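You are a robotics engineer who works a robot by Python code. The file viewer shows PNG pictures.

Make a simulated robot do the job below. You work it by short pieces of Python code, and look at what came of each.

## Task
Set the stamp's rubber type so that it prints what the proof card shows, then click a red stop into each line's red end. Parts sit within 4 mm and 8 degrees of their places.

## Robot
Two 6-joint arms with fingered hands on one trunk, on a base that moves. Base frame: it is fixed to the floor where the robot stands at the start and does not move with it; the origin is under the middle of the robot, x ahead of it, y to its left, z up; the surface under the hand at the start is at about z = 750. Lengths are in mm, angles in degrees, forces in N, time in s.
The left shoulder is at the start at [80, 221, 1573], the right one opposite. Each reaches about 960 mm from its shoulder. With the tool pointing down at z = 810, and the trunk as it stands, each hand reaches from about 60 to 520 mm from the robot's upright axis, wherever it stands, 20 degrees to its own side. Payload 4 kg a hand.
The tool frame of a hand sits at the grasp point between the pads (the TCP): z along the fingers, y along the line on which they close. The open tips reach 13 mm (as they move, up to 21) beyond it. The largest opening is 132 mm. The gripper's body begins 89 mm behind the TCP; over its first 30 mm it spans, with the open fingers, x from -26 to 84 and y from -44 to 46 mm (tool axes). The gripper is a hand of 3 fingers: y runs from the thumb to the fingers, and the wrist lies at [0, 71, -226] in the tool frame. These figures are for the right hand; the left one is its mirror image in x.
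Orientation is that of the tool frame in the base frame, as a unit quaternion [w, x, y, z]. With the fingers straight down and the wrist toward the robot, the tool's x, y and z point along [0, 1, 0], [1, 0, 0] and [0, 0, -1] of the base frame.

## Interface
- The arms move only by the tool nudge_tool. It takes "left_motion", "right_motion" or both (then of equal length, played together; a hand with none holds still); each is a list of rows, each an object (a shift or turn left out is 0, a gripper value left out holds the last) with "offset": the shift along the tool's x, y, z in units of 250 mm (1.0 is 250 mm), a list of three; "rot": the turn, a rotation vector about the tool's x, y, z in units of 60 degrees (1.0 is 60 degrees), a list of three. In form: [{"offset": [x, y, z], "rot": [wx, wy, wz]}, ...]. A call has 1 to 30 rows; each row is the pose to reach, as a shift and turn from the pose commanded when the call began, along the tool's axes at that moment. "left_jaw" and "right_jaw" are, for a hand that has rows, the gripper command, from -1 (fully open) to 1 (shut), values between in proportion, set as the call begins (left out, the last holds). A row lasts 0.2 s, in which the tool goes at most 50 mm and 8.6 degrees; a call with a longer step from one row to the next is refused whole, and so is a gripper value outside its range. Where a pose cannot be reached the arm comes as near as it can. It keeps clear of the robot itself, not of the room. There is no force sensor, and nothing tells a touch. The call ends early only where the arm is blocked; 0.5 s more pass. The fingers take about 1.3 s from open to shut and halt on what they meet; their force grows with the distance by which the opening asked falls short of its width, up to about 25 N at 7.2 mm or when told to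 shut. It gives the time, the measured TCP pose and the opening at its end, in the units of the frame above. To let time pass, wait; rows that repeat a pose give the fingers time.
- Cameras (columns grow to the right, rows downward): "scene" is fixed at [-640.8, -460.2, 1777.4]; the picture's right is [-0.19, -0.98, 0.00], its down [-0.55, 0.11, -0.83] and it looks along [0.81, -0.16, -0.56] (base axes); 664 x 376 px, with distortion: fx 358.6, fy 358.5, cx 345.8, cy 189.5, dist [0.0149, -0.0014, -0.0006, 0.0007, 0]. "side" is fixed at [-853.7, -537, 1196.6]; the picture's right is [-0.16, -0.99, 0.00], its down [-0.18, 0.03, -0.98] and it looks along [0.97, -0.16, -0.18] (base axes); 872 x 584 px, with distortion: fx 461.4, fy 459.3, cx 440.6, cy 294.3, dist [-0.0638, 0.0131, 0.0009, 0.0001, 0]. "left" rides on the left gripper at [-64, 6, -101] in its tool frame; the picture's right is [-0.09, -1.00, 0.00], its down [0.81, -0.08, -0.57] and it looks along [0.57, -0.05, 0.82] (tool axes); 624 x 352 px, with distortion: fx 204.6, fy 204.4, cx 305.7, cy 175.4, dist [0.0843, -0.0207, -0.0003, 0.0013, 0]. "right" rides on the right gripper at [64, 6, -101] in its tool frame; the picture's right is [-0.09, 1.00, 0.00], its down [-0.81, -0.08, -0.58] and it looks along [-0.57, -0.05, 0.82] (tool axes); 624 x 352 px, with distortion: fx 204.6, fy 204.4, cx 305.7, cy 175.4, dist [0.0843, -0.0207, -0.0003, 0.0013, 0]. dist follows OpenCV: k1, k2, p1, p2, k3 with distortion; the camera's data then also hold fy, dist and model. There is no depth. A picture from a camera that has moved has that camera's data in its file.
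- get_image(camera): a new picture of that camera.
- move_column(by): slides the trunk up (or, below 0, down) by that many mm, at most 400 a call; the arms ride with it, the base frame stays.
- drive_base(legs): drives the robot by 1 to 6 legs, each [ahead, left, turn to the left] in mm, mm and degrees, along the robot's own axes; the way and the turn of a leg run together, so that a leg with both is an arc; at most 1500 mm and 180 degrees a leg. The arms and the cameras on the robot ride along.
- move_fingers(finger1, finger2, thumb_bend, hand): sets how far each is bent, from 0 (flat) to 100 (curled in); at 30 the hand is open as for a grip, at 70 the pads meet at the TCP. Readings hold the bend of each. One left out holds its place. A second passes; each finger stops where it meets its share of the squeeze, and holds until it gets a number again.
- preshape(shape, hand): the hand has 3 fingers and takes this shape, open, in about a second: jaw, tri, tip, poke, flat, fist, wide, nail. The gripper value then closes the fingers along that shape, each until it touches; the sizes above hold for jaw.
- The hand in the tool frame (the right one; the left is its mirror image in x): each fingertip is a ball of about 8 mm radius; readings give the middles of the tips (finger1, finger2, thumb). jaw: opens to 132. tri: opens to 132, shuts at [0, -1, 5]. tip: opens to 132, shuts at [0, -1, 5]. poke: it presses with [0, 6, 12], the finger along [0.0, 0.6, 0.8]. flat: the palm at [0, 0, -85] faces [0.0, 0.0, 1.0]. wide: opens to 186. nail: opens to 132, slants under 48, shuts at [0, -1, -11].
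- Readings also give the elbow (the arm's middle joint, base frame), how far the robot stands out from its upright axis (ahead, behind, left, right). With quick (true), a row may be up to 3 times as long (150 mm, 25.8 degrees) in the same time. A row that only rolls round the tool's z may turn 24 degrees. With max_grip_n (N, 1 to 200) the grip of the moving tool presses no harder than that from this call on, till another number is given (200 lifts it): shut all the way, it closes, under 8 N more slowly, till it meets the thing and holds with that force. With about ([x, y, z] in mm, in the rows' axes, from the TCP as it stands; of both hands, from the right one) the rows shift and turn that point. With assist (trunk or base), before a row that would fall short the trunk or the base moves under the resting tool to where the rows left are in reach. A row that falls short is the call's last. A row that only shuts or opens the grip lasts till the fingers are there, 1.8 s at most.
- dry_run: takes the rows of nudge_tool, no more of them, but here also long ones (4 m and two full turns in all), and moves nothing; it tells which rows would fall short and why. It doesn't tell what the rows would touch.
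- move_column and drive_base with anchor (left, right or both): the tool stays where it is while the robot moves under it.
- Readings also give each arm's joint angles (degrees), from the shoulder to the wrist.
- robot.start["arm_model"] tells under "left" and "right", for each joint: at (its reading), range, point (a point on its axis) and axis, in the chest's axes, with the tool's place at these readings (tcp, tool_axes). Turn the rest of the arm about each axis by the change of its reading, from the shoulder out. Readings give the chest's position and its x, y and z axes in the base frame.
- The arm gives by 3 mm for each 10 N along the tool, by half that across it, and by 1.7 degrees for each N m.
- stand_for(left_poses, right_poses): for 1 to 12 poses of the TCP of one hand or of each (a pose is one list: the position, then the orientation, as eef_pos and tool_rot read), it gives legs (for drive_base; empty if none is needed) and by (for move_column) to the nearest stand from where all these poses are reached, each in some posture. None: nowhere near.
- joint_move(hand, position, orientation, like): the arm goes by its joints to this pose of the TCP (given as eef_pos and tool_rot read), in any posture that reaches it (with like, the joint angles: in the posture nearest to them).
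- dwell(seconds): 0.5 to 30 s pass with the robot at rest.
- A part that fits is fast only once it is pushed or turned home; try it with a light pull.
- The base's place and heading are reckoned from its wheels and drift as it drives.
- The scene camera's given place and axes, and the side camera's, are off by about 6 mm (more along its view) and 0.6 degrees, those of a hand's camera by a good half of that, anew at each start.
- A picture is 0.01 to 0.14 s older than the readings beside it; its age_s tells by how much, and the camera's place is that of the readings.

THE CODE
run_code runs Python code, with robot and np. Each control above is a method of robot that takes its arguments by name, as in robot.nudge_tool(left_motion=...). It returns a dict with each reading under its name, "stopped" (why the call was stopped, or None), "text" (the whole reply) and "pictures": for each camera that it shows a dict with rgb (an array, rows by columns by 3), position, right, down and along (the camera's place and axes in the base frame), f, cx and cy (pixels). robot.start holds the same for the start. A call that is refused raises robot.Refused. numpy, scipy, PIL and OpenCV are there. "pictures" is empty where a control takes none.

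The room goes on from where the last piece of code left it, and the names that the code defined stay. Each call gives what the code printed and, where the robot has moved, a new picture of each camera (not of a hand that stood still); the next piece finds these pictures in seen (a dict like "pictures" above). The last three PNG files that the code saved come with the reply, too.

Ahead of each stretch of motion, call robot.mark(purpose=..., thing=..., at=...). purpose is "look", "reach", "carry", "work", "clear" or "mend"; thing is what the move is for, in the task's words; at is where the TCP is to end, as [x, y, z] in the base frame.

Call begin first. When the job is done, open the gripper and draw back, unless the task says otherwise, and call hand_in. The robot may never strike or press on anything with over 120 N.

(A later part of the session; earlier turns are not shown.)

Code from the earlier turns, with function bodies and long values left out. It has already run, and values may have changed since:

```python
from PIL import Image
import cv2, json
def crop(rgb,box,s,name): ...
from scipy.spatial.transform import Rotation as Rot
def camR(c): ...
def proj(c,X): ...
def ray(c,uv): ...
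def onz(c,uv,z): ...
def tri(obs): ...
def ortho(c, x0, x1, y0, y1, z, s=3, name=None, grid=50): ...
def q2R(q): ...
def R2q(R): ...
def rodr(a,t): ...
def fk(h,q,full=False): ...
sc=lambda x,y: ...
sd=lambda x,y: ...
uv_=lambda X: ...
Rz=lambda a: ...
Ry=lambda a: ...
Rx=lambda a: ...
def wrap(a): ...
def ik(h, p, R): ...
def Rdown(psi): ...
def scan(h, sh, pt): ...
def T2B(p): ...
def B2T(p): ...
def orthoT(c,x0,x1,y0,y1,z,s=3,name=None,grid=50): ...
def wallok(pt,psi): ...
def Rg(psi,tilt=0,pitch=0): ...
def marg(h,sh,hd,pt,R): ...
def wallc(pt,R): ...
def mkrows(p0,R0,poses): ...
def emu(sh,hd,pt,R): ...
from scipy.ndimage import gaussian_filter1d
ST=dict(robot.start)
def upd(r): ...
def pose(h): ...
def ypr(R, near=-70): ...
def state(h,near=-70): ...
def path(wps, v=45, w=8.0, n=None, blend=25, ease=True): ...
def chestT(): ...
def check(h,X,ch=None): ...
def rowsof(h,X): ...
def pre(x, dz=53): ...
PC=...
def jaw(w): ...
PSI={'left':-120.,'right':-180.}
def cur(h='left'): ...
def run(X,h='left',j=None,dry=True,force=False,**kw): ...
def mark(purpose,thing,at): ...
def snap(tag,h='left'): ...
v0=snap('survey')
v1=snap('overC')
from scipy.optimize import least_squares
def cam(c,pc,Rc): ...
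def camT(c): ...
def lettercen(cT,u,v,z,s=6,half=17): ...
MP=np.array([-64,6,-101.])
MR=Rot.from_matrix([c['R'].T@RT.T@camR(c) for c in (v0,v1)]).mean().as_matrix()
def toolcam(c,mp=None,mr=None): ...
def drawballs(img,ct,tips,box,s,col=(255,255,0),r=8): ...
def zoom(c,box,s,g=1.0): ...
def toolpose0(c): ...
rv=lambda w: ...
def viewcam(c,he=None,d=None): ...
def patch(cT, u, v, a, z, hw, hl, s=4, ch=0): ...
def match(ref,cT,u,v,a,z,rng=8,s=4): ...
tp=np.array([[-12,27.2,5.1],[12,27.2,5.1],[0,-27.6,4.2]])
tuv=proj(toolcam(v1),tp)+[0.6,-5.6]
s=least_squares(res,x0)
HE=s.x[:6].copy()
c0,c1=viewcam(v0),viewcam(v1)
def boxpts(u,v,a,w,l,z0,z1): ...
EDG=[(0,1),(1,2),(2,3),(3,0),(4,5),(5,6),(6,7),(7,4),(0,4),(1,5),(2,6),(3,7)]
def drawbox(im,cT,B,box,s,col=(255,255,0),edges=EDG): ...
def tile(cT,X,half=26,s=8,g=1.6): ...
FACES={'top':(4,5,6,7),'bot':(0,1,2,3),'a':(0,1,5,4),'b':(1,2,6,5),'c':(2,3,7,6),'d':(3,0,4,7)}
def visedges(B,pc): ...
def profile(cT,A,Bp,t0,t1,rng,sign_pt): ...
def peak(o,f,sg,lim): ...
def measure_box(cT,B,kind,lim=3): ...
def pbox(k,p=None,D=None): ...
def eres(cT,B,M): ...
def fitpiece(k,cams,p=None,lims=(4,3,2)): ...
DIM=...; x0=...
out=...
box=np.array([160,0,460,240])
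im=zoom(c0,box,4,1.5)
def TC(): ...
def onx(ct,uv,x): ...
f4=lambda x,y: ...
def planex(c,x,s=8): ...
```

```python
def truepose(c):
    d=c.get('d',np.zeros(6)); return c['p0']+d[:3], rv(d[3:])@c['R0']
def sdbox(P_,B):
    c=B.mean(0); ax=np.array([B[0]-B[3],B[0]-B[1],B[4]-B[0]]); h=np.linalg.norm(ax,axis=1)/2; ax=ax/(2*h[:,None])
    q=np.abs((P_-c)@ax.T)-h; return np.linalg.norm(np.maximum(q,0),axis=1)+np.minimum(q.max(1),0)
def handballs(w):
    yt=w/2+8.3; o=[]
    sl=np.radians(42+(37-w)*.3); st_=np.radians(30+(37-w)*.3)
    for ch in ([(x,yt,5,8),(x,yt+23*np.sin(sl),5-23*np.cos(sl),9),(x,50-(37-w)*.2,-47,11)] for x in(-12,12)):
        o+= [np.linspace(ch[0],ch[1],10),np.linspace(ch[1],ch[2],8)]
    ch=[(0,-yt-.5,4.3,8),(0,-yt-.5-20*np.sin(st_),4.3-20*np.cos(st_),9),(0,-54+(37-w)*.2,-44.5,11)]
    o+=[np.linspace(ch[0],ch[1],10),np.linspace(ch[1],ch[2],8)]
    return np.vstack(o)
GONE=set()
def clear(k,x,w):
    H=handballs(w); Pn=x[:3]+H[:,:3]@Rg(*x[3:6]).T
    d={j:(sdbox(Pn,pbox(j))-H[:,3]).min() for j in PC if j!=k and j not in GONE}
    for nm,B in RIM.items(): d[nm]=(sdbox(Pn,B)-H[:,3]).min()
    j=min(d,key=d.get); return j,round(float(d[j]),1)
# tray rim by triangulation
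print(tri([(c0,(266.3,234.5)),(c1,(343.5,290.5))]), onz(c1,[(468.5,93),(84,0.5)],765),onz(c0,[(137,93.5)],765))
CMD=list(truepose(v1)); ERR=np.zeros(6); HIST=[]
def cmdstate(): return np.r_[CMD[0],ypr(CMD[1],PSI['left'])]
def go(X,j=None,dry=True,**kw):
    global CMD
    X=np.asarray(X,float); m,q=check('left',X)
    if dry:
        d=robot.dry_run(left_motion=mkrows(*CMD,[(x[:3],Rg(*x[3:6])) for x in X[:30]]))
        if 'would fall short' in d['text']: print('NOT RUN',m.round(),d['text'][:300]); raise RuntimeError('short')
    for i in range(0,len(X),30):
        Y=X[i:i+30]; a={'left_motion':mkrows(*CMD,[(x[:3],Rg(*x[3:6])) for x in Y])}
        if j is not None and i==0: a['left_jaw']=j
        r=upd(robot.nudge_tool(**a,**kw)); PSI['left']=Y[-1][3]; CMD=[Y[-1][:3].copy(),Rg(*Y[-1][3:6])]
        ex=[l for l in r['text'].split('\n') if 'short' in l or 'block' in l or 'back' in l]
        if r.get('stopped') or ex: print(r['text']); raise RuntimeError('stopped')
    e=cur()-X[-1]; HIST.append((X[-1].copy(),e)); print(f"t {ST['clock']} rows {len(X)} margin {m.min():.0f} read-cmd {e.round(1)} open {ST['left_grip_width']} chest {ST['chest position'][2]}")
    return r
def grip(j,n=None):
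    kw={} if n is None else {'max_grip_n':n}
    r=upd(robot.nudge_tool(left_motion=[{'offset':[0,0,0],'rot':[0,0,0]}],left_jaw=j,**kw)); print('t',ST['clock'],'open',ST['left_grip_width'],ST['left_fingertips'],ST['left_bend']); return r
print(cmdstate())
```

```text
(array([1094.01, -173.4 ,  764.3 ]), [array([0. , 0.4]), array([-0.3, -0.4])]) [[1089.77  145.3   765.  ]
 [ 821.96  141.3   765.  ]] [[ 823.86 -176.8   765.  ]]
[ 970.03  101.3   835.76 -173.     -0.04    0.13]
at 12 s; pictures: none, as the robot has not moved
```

```python
RIM={'rimF':boxpts(1092,-15,0.6,320,4,750,765),'rimN':boxpts(823,-17,0.4,320,4,750,765),'rimL':boxpts(957,143.3,0.8,4,272,750,765),'rimR':boxpts(958,-175,0.7,4,272,750,765)}
for k in PC:
    if k in 'F7B': continue
    u,v,a=PC[k]; print(k,[clear(k,np.array([u,v,775.5 if k!='sp' else 772,p,0,0]),32) for p in (a,a+180)],end=' ; ')
print()
p,n,e=fitpiece('C',[c1]); print(p,n,e)
u,v,a=p; tgt=np.array([u,v,775.5,a-360,0,0]); print(clear('C',tgt,37))
mark('reach','type C',tgt)
go(path([cmdstate(),np.r_[tgt[:2],795,tgt[3:],30],np.r_[tgt,14]]))
g0=snap('atC')
grip(1,10); g1=snap('gripC')
box=np.array([230,90,390,200]); Image.fromarray(np.vstack([zoom(g0,box,6,1.5),zoom(g1,box,6,1.5)])).save('a.png')
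```

```text
C [('J', 3.7), ('J', 15.9)] ; H [('sp', 16.9), ('7', 21.3)] ; O [('rimR', 12.8), ('rimR', 6.4)] ; R [('S1', 2.2), ('S1', -9.5)] ; E1 [('rimN', 0.6), ('rimN', 1.5)] ; E2 [('rimL', -2.4), ('rimL', -1.8)] ; S1 [('R', -8.6), ('R', 3.3)] ; S2 [('rimF', -1.7), ('rimF', -1.8)] ; S3 [('rimF', -2.5), ('rimF', -1.7)] ; P [('r1', -6.2), ('7', -7.9)] ; A [('rimN', -2.5), ('H', -5.4)] ; D [('rimN', -2.4), ('r3', -3.1)] ; 4 [('r1', -5.1), ('r1', 2.8)] ; J [('4', 5.6), ('4', -6.4)] ; U [('4', 4.9), ('rimN', 6.3)] ; L [('R', -9.5), ('rimF', -2.1)] ; Y [('S1', -0.4), ('B', -2.5)] ; sp [('rimN', -2.0), ('rimN', -6.0)] ; r1 [('P', 3.4), ('4', -4.2)] ; r2 [('7', 8.7), ('rimR', 3.1)] ; r3 [('O', -2.5), ('rimR', -2.2)] ; 
[977.23 101.22 188.68] 14 0.3387530021408185
('J', 3.7)
t 12.9 rows 4 margin 13 read-cmd [ 0.5 -0.3  1.4  0.  -0.1  0.1] open 39.7 chest 1538.5
t 15.0 open 0.1 [[-11.6, 4.0, 4.0], [12.6, 3.3, 4.2], [0.2, -3.1, 3.1]] [72.0, 72.0, 70.0]
at 15 s; pictures: scene, left, side, a.png
```

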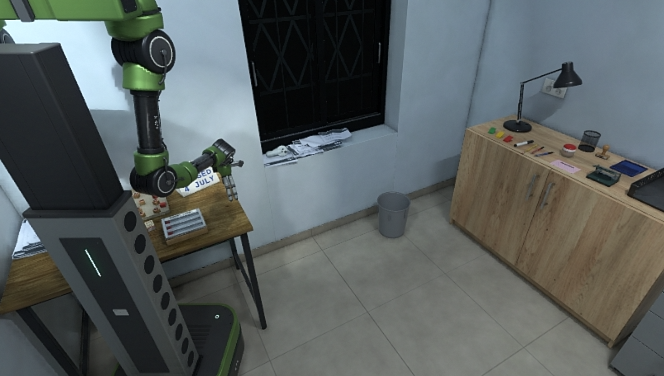

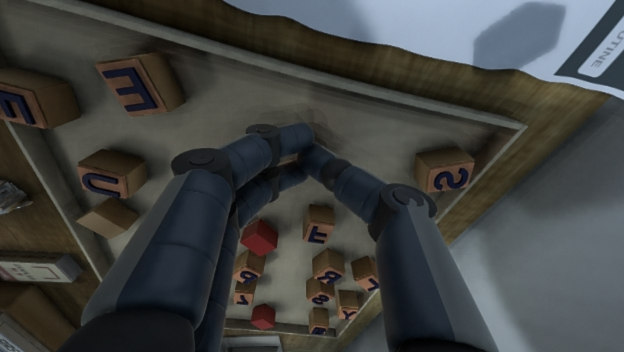

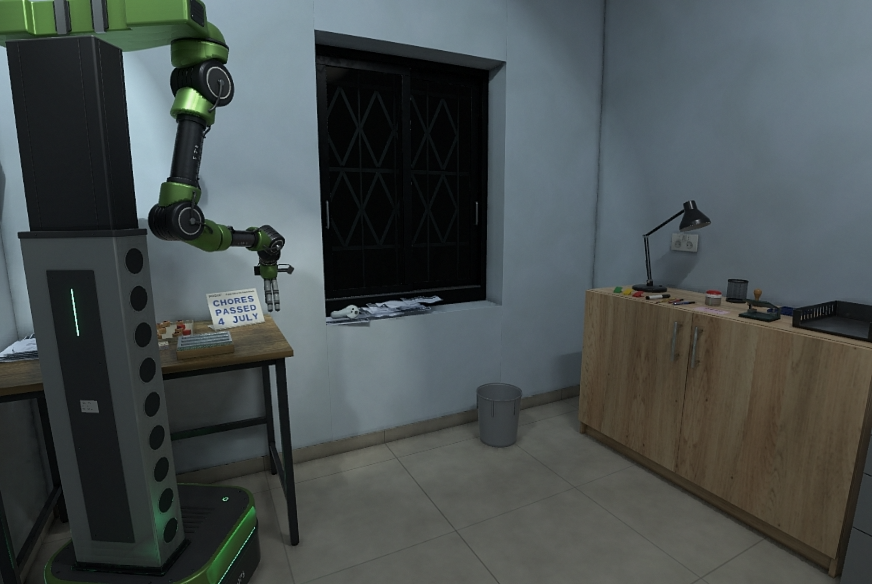

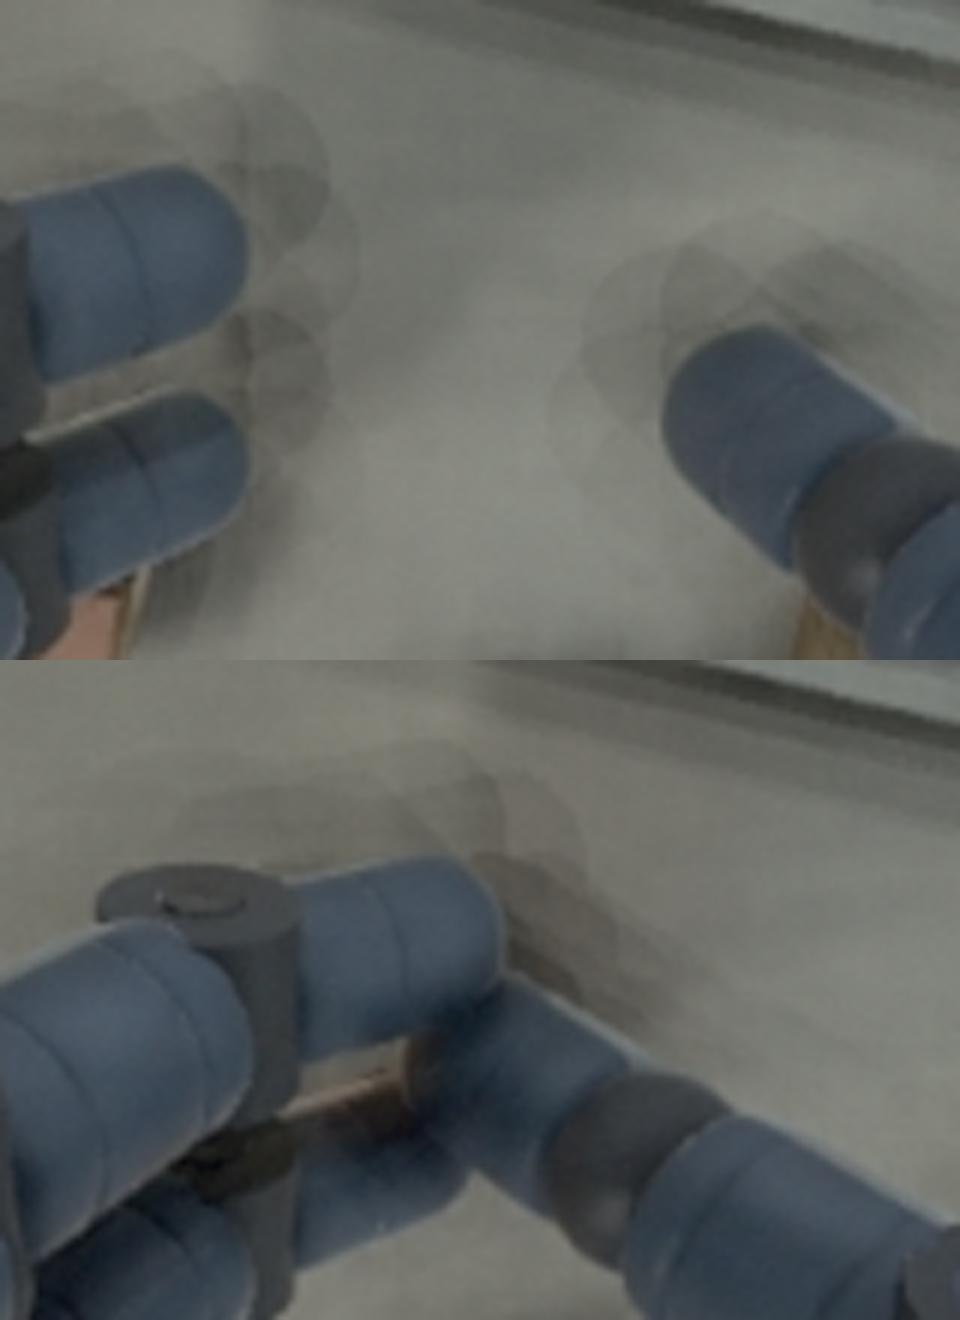

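```python
cg0,cg1=viewcam(g0),viewcam(g1)
for nm,c in(('a.png',cg0),('b.png',cg1)):
    box=np.array([0,0,624,352]); im=zoom(c,box,2.4,1.6)
    for k in PC: B=pbox(k); drawbox(im,c,B,box,2.4,edges=[e[:2] for e in visedges(B,c['position'])],col=(255,0,255) if k=='C' else (255,255,0))
    Image.fromarray(im).save(nm)
w2=snap('obs','right'); Image.fromarray(zoom(w2,np.array([0,0,624,352]),2.4,1.3)).save('c.png')
print(g0['p'],g1['p'],g0['age_s'])
```

```text
[977.77 100.97 776.9 ] [978.02 101.09 777.  ] 0.027
at 15 s; pictures: a.png, b.png, c.png
```

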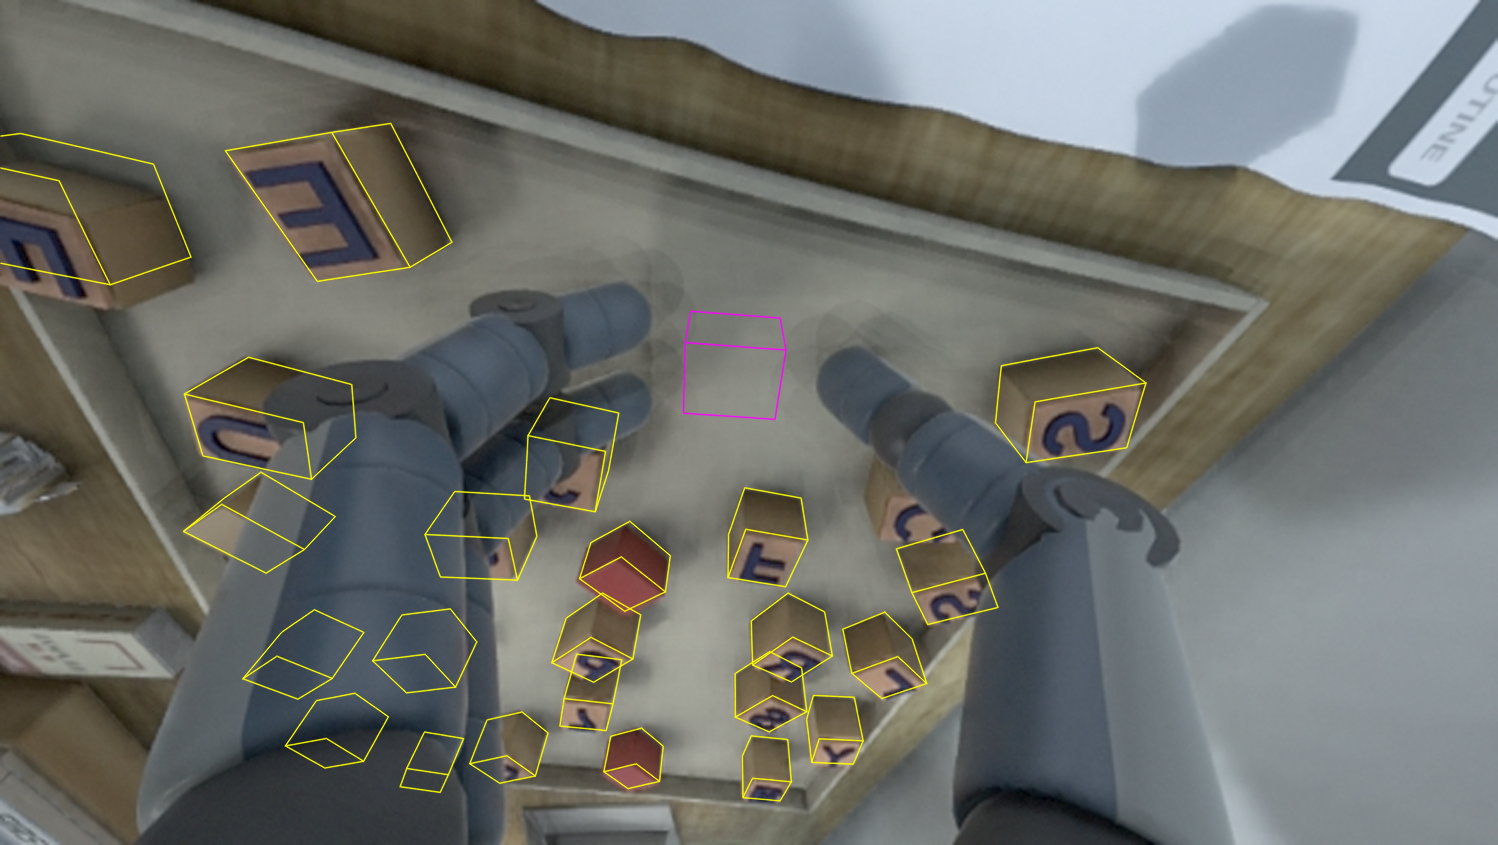

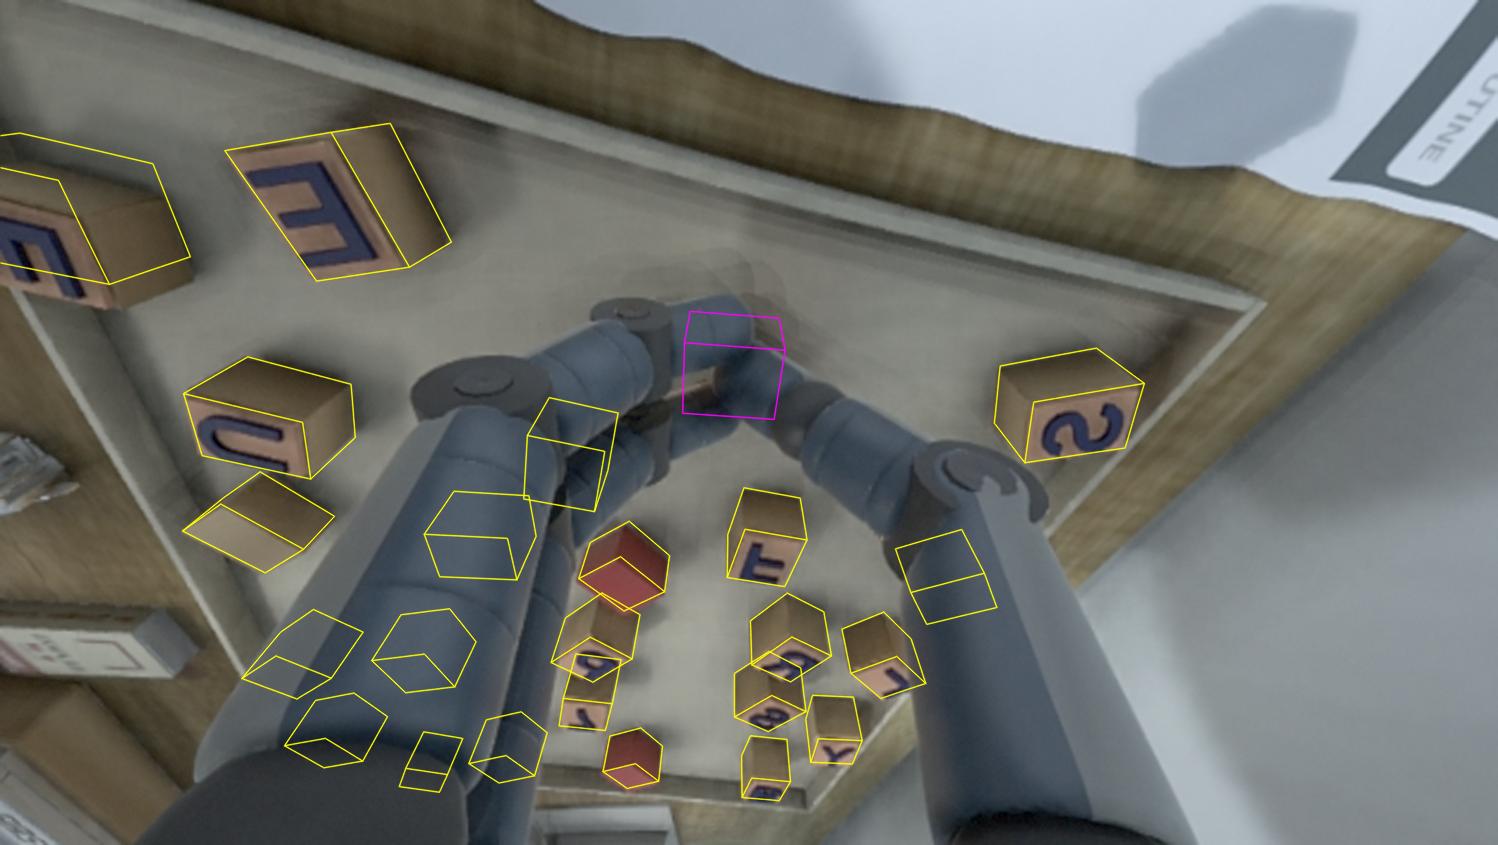

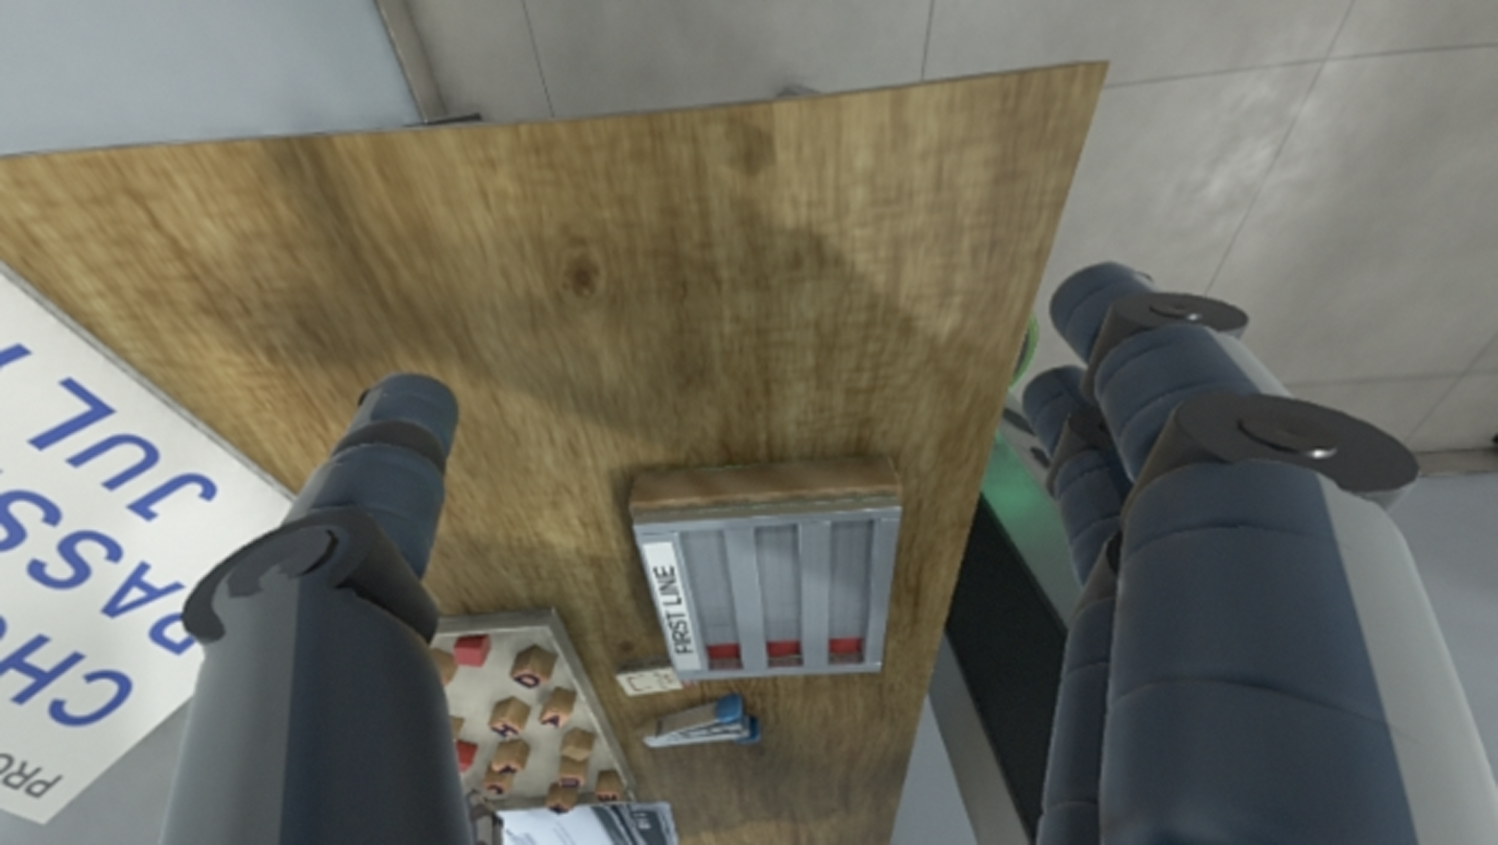

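```python
orthoT2=lambda cT,*a,**k: ortho(cT,*a,**k)
im=ortho(cg0,990,1100,10,120,775.5,9,'a.png',grid=10)
box=np.array([345,170,425,270]); Image.fromarray(zoom(g0,box,11,1.7)).save('b.png')
ortho(c1,990,1100,10,120,775.5,9,'c.png',grid=10);
```

```text
at 15 s; pictures: a.png, b.png, c.png
```

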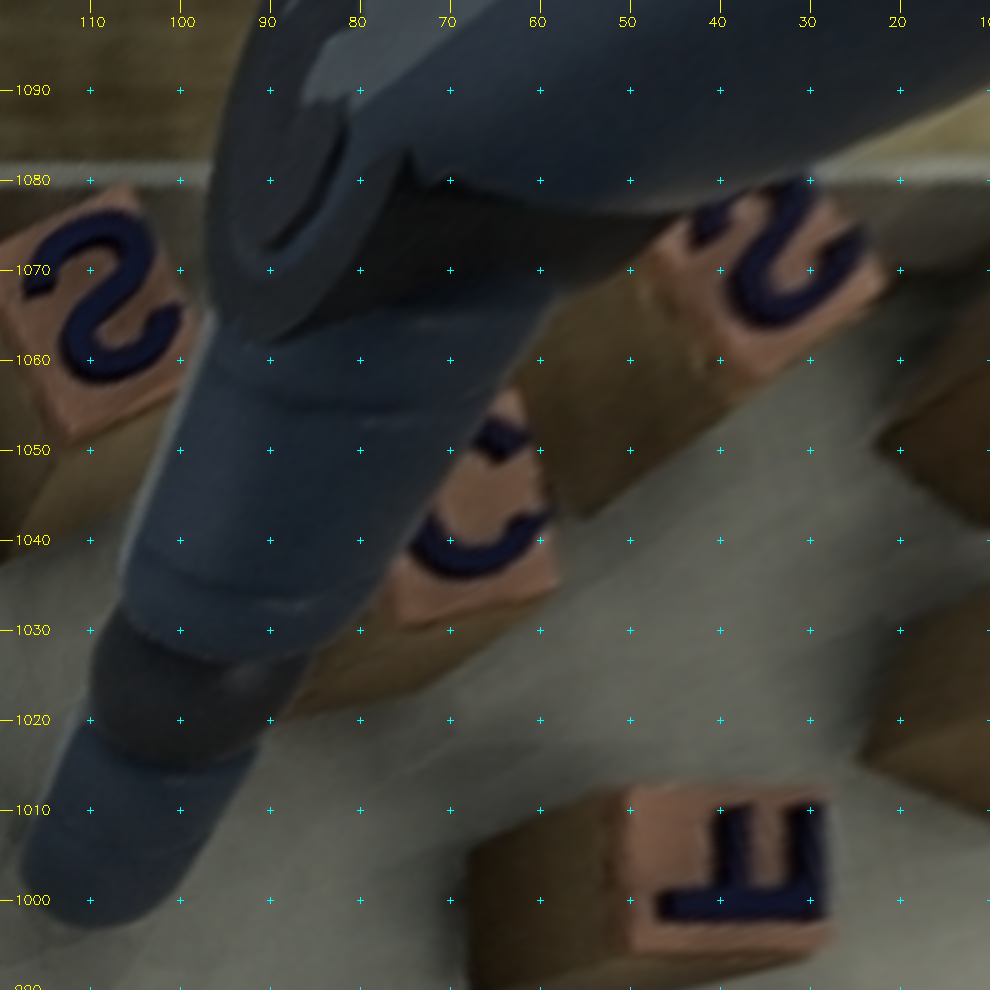

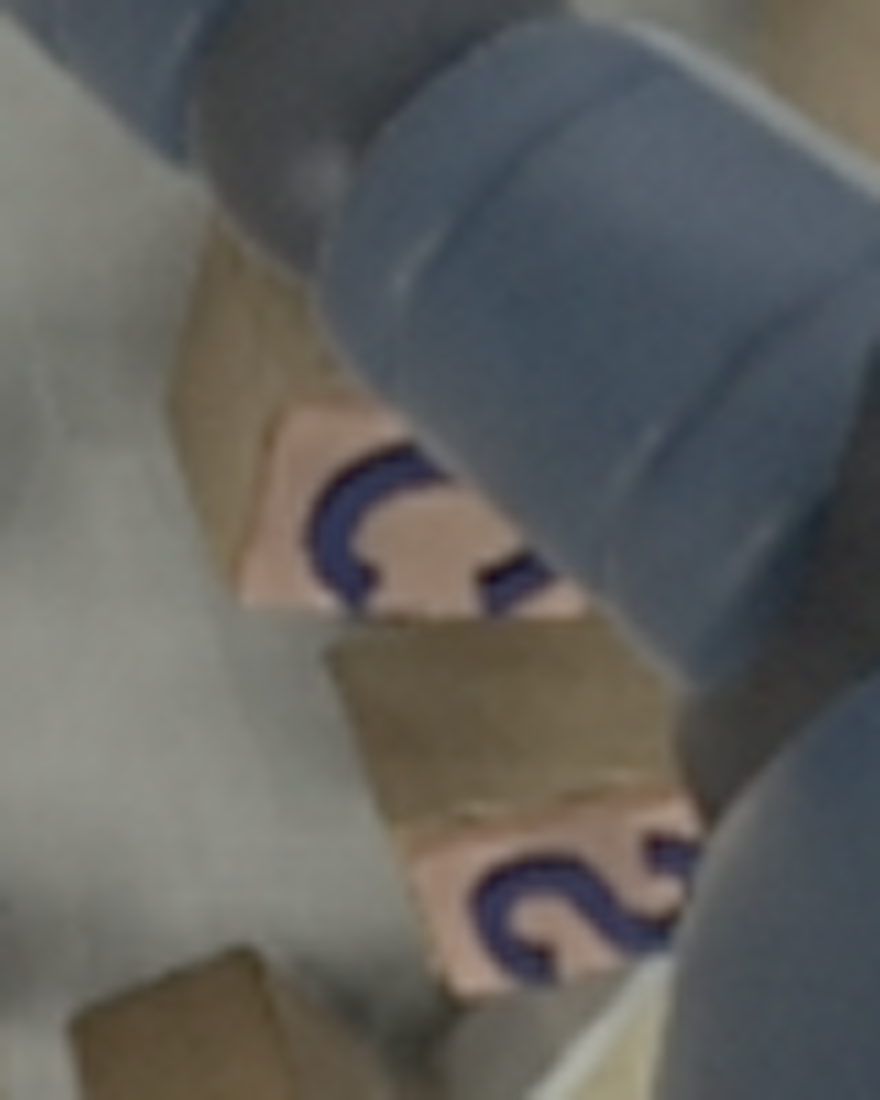

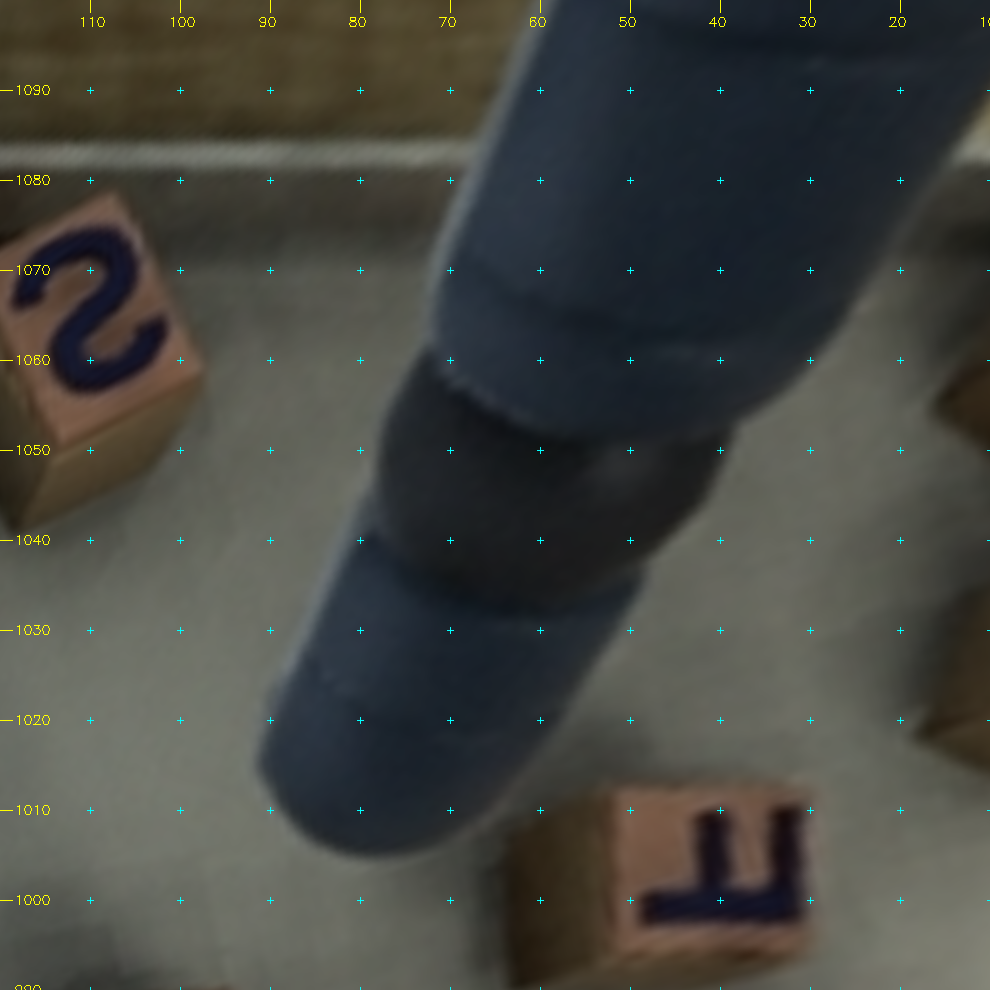

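```python
PC['C']=[1044,69.5,194.5]
print([clear('C',np.array([1044,69.5,775.5,-165.5,0,0]),w) for w in (30,32,34,37)])
s0=cmdstate(); tgt=np.array([1044,69.5,805,-165.5,0,0.])
mark('mend','type C, which has moved in the tray',[1044,69.5,775.5])
go(path([s0,s0+[3,0,26,0,0,0],np.r_[tgt,30]],v=25),j=jaw(33))
h1=snap('hovC'); ch=viewcam(h1)
p,n,e=fitpiece('C',[ch]); print(p,n,e, h1['p0'])
def overlay(c,cT,name='a.png',box=(0,0,624,352),s=2.4,ks=None):
    box=np.array(box); im=zoom(c,box,s,1.6)
    for k in (ks or PC):
        if k in GONE: continue
        B=pbox(k); drawbox(im,cT,B,box,s,edges=[e[:2] for e in visedges(B,cT['position'])])
    if name: Image.fromarray(im).save(name)
    return im
PC['C']=list(p); overlay(h1,ch,box=(160,60,470,300),s=4.5);
```

```text
[('F', -3.7), ('F', -4.4), ('F', -5.0), ('F', -5.6)]
t 17.2 rows 5 margin 18 read-cmd [-0.6 -0.7 -0.7  0.1 -0.3  0.1] open 33.7 chest 1538.2
[1042.31   70.    192.17] 14 0.28675313717136536 [1043.96   68.63  805.03]
at 17 s; pictures: scene, left, side, a.png
```

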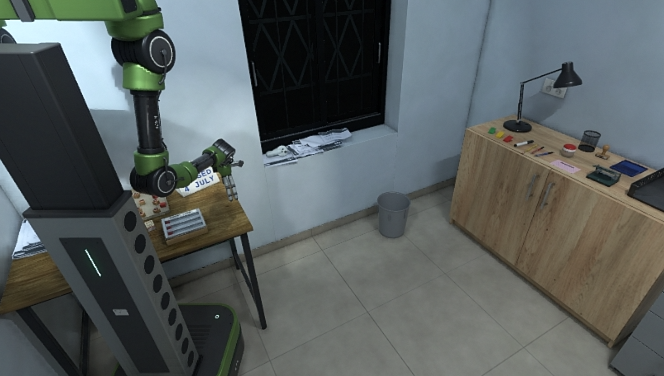

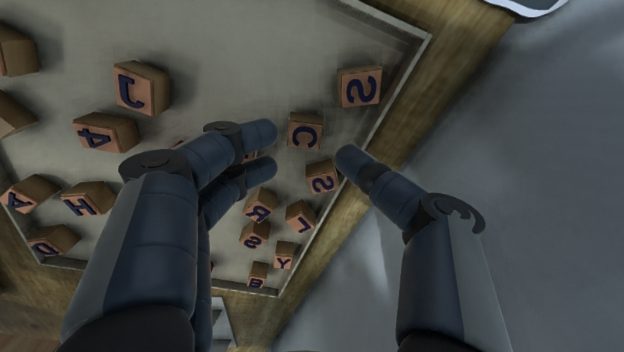

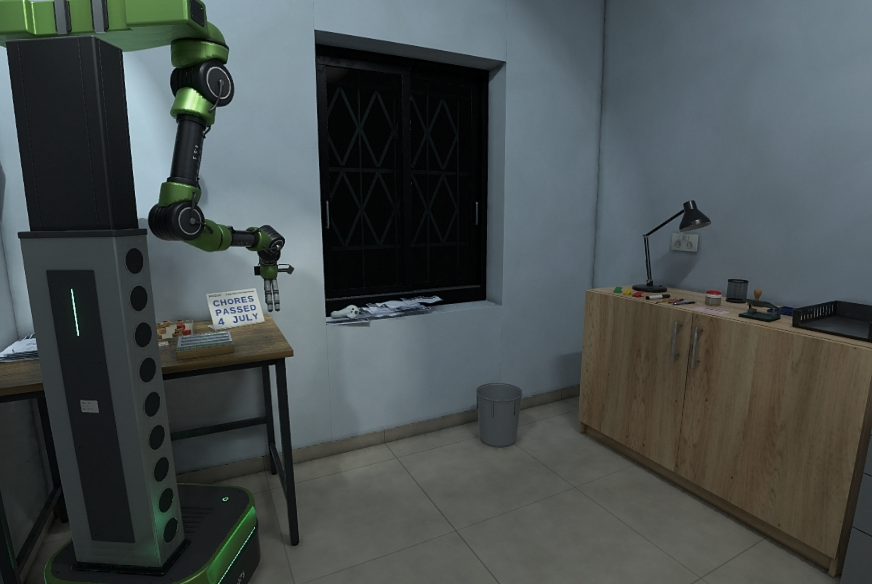

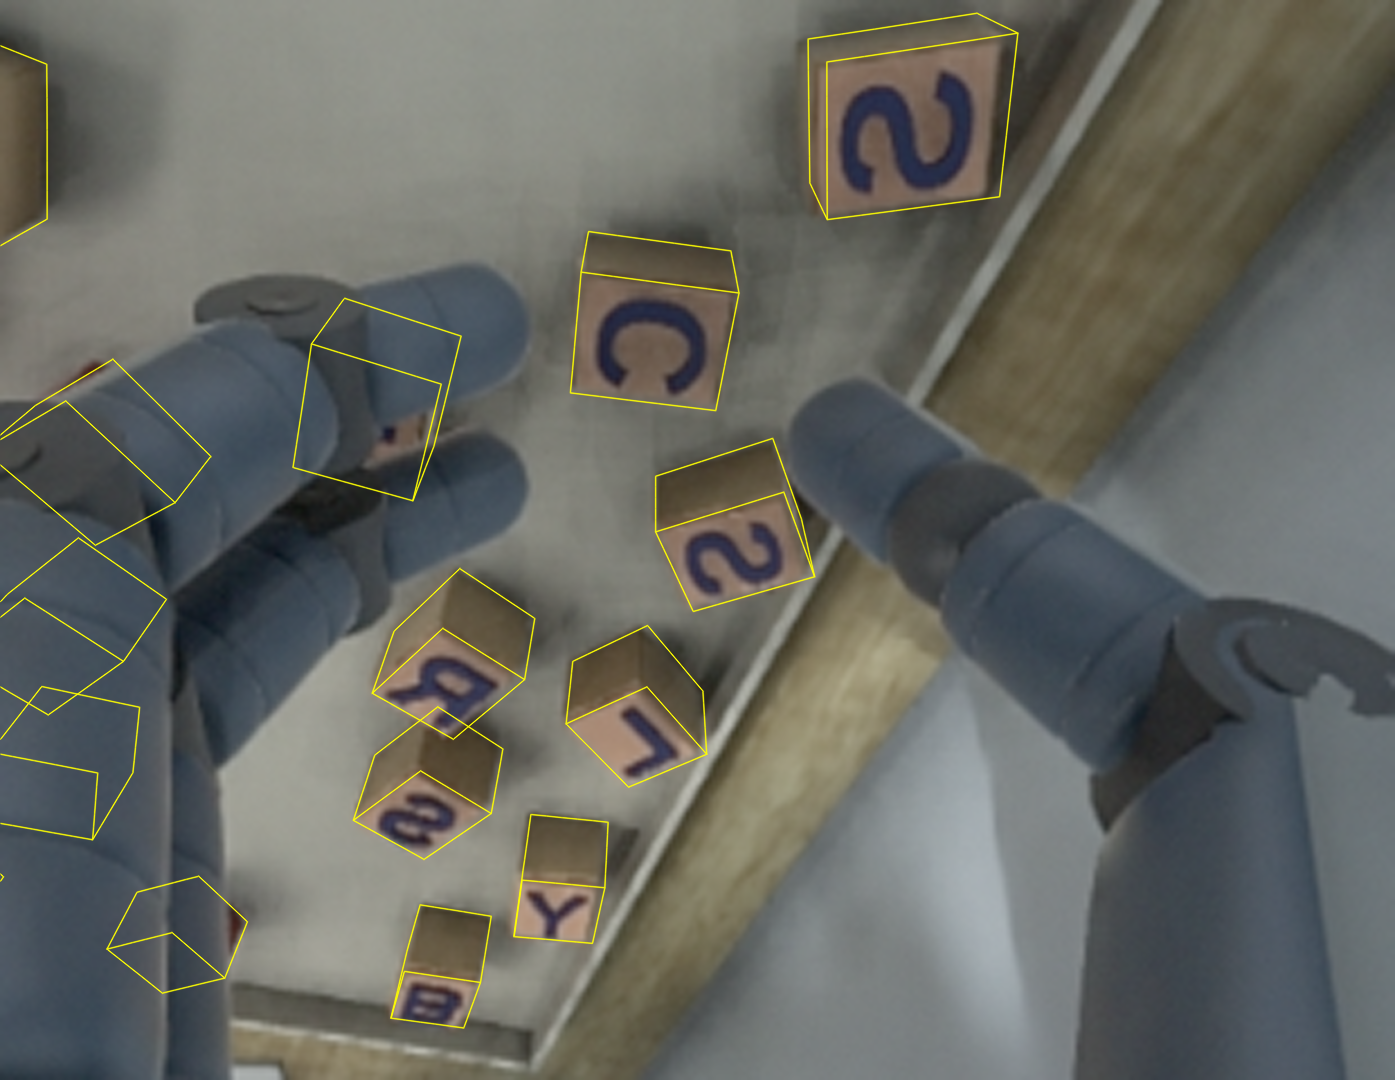

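```python
LOC=np.array([[sy*.5,sx*.5,z] for z in (0,1) for sy,sx in ((1,1),(1,-1),(-1,-1),(-1,1))])
def fingermask(c):
    if 'mask' in c: return c['mask']
    ct=toolcam(c,MP+HE[:3],rv(HE[3:])@MR); w=min(c['width'],132); m=np.zeros((352,624),np.uint8)
    im=cv2.GaussianBlur(np.asarray(c['rgb']).astype(np.float32),(0,0),1)
    blue=((im[...,2]-im[...,0])/(im.sum(-1)+15)>0.005).astype(np.uint8)
    blue=cv2.morphologyEx(blue,cv2.MORPH_OPEN,np.ones((9,9),np.uint8))
    c['mask']=cv2.dilate(blue,np.ones((5,5),np.uint8))>0; return c['mask']
def inpoly(cT,B,uv):
    h=cv2.convexHull(proj(cT,B).astype(np.float32)); return np.array([cv2.pointPolygonTest(h,(float(a),float(b)),True)>-1.5 for a,b in uv])
def collect(c,ks,lim=2.5):
    cT=viewcam(c); out={}; mk=fingermask(c); dist={k:np.linalg.norm(pbox(k).mean(0)-cT['position']) for k in ks}
    for k in ks:
        B=pbox(k); uv=proj(cT,B)
        if uv.min()<-60 or dist[k]>330: continue
        M=[m for m in measure_box(cT,B,k[0],lim) if not mk[int(round(m[4][1])),int(round(m[4][0]))]]
        for j in ks:
            if M and j!=k and dist[j]<dist[k] and np.linalg.norm(proj(cT,pbox(j).mean(0))-uv.mean(0))<70:
                hid=inpoly(cT,pbox(j),[m[4] for m in M]); M=[m for m,h in zip(M,hid) if not h]
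        if len(M)>=3: out[k]=M
    return out
def projv(c,pc,Rc,X):
    p=np.einsum('ni,nij->nj',X-pc,Rc); x=p[:,0]/p[:,2]; y=p[:,1]/p[:,2]; k1,k2,p1,p2,k3=c['dist']; r2=x*x+y*y; d=1+k1*r2+k2*r2**2
    return np.stack([c['f']*(x*d+2*p1*x*y+p2*(r2+2*x*x))+c['cx'],c['fy']*(y*d+p1*(r2+2*y*y)+2*p2*x*y)+c['cy']],1)
def bundle(views,lim=2.5,freeHE=True,verbose=True):
    global HE,DIM
    keys=list(PC); dk=list(DIM); rows=[]
    for vi,c in enumerate(views):
        for k,M in collect(c,[k for k in keys if k not in c.get('skip',())],lim).items():
            for m in M: rows.append((vi,keys.index(k),*(LOC[m[0]]+(LOC[m[1]]-LOC[m[0]])*m[2]),*m[3],*m[4],m[6]))
    A=np.array(rows); vi=A[:,0].astype(int); ki=A[:,1].astype(int); nv=len(views)
    isr=np.array([k[0]=='r' for k in keys])[ki]; iss=np.array([k=='sp' for k in keys])[ki]
    P0=np.array([c['p0'] for c in views]); R0_=np.array([c['R0'] for c in views])
    x0=np.r_[HE,[DIM[k] for k in dk],np.ravel([c.get('d',np.zeros(6)) for c in views]),np.ravel([PC[k] for k in keys])]
    def res(x):
        he=x[:6]; D=dict(zip(dk,x[6:6+len(dk)])); o=6+len(dk); d=x[o:o+6*nv].reshape(-1,6); pp=x[o+6*nv:].reshape(-1,3)[ki]
        R=Rot.from_rotvec(np.radians(d[:,3:])).as_matrix()@R0_; pc=P0+d[:,:3]+R@(MP+he[:3]); Rc=R@(rv(he[3:])@MR)
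        l=np.where(isr,D['lr'],D['l'])*A[:,2]; w=np.where(isr,D['wr'],D['w'])*A[:,3]; zt=np.where(isr,D['zr'],np.where(iss,D['zs'],D['zt']))
        a=np.radians(pp[:,2]); X=np.stack([pp[:,0]+l*np.cos(a)-w*np.sin(a),pp[:,1]+l*np.sin(a)+w*np.cos(a),D['zf']+(zt-D['zf'])*A[:,4]],1)
        e=((projv(views[0],pc[vi],Rc[vi],X)-A[:,7:9])*A[:,5:7]).sum(1)*A[:,9]/.45
        e=np.sign(e)*np.sqrt(4*np.log1p(e*e/4))*.7
        pri=[(he/[2.5,2.5,2.5,.3,.3,.3]) if freeHE else (he-HE)*100,(d/[.55,.55,.55,.1,.1,.1]).ravel(),(x-x0)/15,(proj(toolcam(v1,MP+he[:3],rv(he[3:])@MR),tp)-tuv).ravel()/2.5]
        return np.concatenate([e]+pri)
    s_=least_squares(res,x0); x=s_.x; HE=x[:6].copy(); DIM=dict(zip(dk,map(float,x[6:6+len(dk)]))); o=6+len(dk)
    for i,c in enumerate(views): c['d']=x[o+6*i:o+6*i+6].copy()
    for i,k in enumerate(keys): PC[k]=list(x[o+6*nv+3*i:o+6*nv+3*i+3])
    if verbose:
        sd_=np.sqrt(np.diag(np.linalg.inv(s_.jac.T@s_.jac)))
        print('HE',HE,'sd',sd_[:6],'n',len(A),'rms',np.sqrt(np.mean(s_.fun[:len(A)]**2))*.45/.7); print({k:round(v,2) for k,v in DIM.items()},sd_[6:o])
for c in (v0,v1,g0,g1): c['skip']=('C',)
PC['E1']=[838,98,182]; PC['E1']=list(fitpiece('E1',[viewcam(v1),viewcam(g1)],lims=(6,4,3,2))[0]); print(PC['E1'])
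TV=[v0,v1,g0,g1,h1]
bundle(TV,3); bundle(TV,2)
for c in TV: print(c['tag'],truepose(c)[0],ypr(truepose(c)[1],-170),c['d'])
print([h[0] for h in HIST]); print(PC['C'],PC['F'])
def bestgrip(k,psi,z=776.5,ws=(30,32),dxs=(-2,-1,0,1,2),dys=range(-3,4),das=(-8,-4,0,4,8),show=5,tilt=0):
    u,v,a=PC[k]; out=[]; near=[j for j in PC if j not in GONE and np.hypot(PC[j][0]-u,PC[j][1]-v)<80]; Bs={j:pbox(j) for j in near}; Bs.update(RIM)
    for w in ws:
        H=handballs(w); H=np.vstack([H+[0,0,-t,0] for t in (0,)])
        for da in das:
            R=Rg(psi+da,tilt)
            for dx in dxs:
                for dy in dys:
                    p=np.array([u,v,z])+Rdown(psi)@[dx,dy,0]-R@[0,0,5]+[0,0,-5]; Pn=p+H[:,:3]@R.T
                    d={j:(sdbox(Pn,B)-H[:,3]).min() for j,B in Bs.items()}; own=d.pop(k); j=min(d,key=d.get)
                    out.append((min(d[j],own,3.5)-.06*abs(da)-.15*abs(dx)-.08*abs(dy),w,da,dx,dy,j,round(d[j],1),round(own,1)))
    out.sort(key=lambda r:-r[0])
    for r in out[:show]: print(np.round(r[0],1),r[1:])
    return out[0]
bestgrip('C',PC['C'][2]-360,das=(-12,-8,-4,0),dxs=(-3,-2,-1,0),ws=(28,30,32,34));
```

```text
[np.float64(837.4559124068945), np.float64(96.39350476432836), np.float64(177.04261723886145)]
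HE [ 2.83 -0.78 -0.4  -0.22  0.33  0.02] sd [0.86 0.76 1.59 0.09 0.09 0.21] n 941 rms 0.434921924964487
{'w': 19.25, 'l': 23.31, 'zf': 757.18, 'zt': 775.93, 'zs': 773.57, 'wr': 17.85, 'lr': 23.28, 'zr': 772.69} [0.11 0.12 1.52 1.52 1.55 0.33 0.34 1.54]
HE [ 2.9  -0.9  -0.45 -0.25  0.3   0.02] sd [0.86 0.76 1.59 0.09 0.09 0.21] n 946 rms 0.40197270029023635
{'w': 19.25, 'l': 23.3, 'zf': 757.13, 'zt': 775.94, 'zs': 773.35, 'wr': 17.89, 'lr': 23.25, 'zr': 772.64} [0.11 0.11 1.52 1.52 1.55 0.34 0.35 1.54]
survey [898.6   -6.15 907.97] [-119.64    0.02   -0.05] [ 0.02  0.33  0.53  0.03 -0.1  -0.06]
overC [970.05 101.   835.83] [-173.03    0.05    0.14] [-0.05 -0.48 -0.39 -0.06  0.01 -0.04]
atC [978.16 101.23 776.46] [-171.24   -0.14    0.03] [ 0.05 -0.08 -0.31  0.04  0.01  0.01]
gripC [978.2  101.31 776.65] [-171.19   -0.17    0.03] [-0.07 -0.12 -0.23  0.06  0.03  0.  ]
hovC [1044.01   68.98  805.43] [-165.3    -0.22   -0.  ] [ 0.05  0.36  0.4  -0.02  0.06  0.1 ]
[array([ 977.23,  101.22,  775.5 , -171.32,    0.  ,    0.  ]), array([1044. ,   69.5,  805. , -165.5,    0. ,    0. ])]
[np.float64(1042.6768641903695), np.float64(70.2501119827078), np.float64(192.54689952501772)] [np.float64(1003.6442887087843), np.float64(40.117966092299206), np.float64(-89.69338169214726)]
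0.4 (30, -12, -3, -3, 'F', np.float64(1.8), np.float64(2.6))
0.3 (32, -12, -3, -3, 'F', np.float64(1.7), np.float64(3.6))
0.2 (28, -12, -3, -3, 'F', np.float64(2.0), np.float64(1.7))
0.2 (28, -12, -3, -2, 'F', np.float64(1.6), np.float64(2.7))
0.2 (30, -12, -3, -2, 'F', np.float64(1.5), np.float64(3.6))
at 17 s; pictures: none, as the robot has not moved
```

```python
def gpose(k,psi,da=0,dx=0,dy=0,z=776.5,tilt=0):
    u,v,a=PC[k]; R=Rg(psi+da,tilt); p=np.array([u,v,z-5])+Rdown(psi)@[dx,dy,0]-R@[0,0,5]; return np.r_[p,psi+da,tilt,0]
def present(k,c):
    cT=viewcam(c); p,n,e=fitpiece(k,[cT],lims=(3,2)); d=np.array(p)-PC[k]
    pt=patch(cT,*PC[k],pbox(k)[4,2],6,8,2,None).reshape(-1,3); red=np.mean(pt[:,0]>pt[:,2]*1.25)
    print('seen',k,'shift',d.round(1),'n',n,'fill',round(float(red),2)); return n>=3 and np.hypot(*d[:2])<2.5 and red>.25
tgt=gpose('C',PC['C'][2]-360,-12,-2.5,-3); print(tgt,clear('C',tgt,31))
mark('reach','type C',tgt)
go(path([cmdstate(),np.r_[tgt[:2],794,tgt[3:],20],np.r_[tgt,10]]),j=jaw(30.3))
g0b=snap('atC')
if present('C',g0b):
    grip(1,10); g1b=snap('gripC')
    box=np.array([230,90,390,200]); Image.fromarray(np.vstack([zoom(g0b,box,6,1.5),zoom(g1b,box,6,1.5)])).save('a.png')
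```

```text
[1045.06   73.34  776.5  -179.45    0.      0.  ] ('F', 1.3)
t 18.7 rows 5 margin 8 read-cmd [-0.4 -1.2  1.4  0.2  0.   0. ] open 29.2 chest 1538.2
seen C shift [ 0.6 -0.4 -1.9] n 12 fill 0.5
t 19.9 open 12.6 [[-12.2, 7.1, 5.7], [11.5, 19.4, 5.4], [-0.6, -18.5, 3.8]] [70.0, 63.0, 65.0]
at 20 s; pictures: scene, left, side, a.png
```

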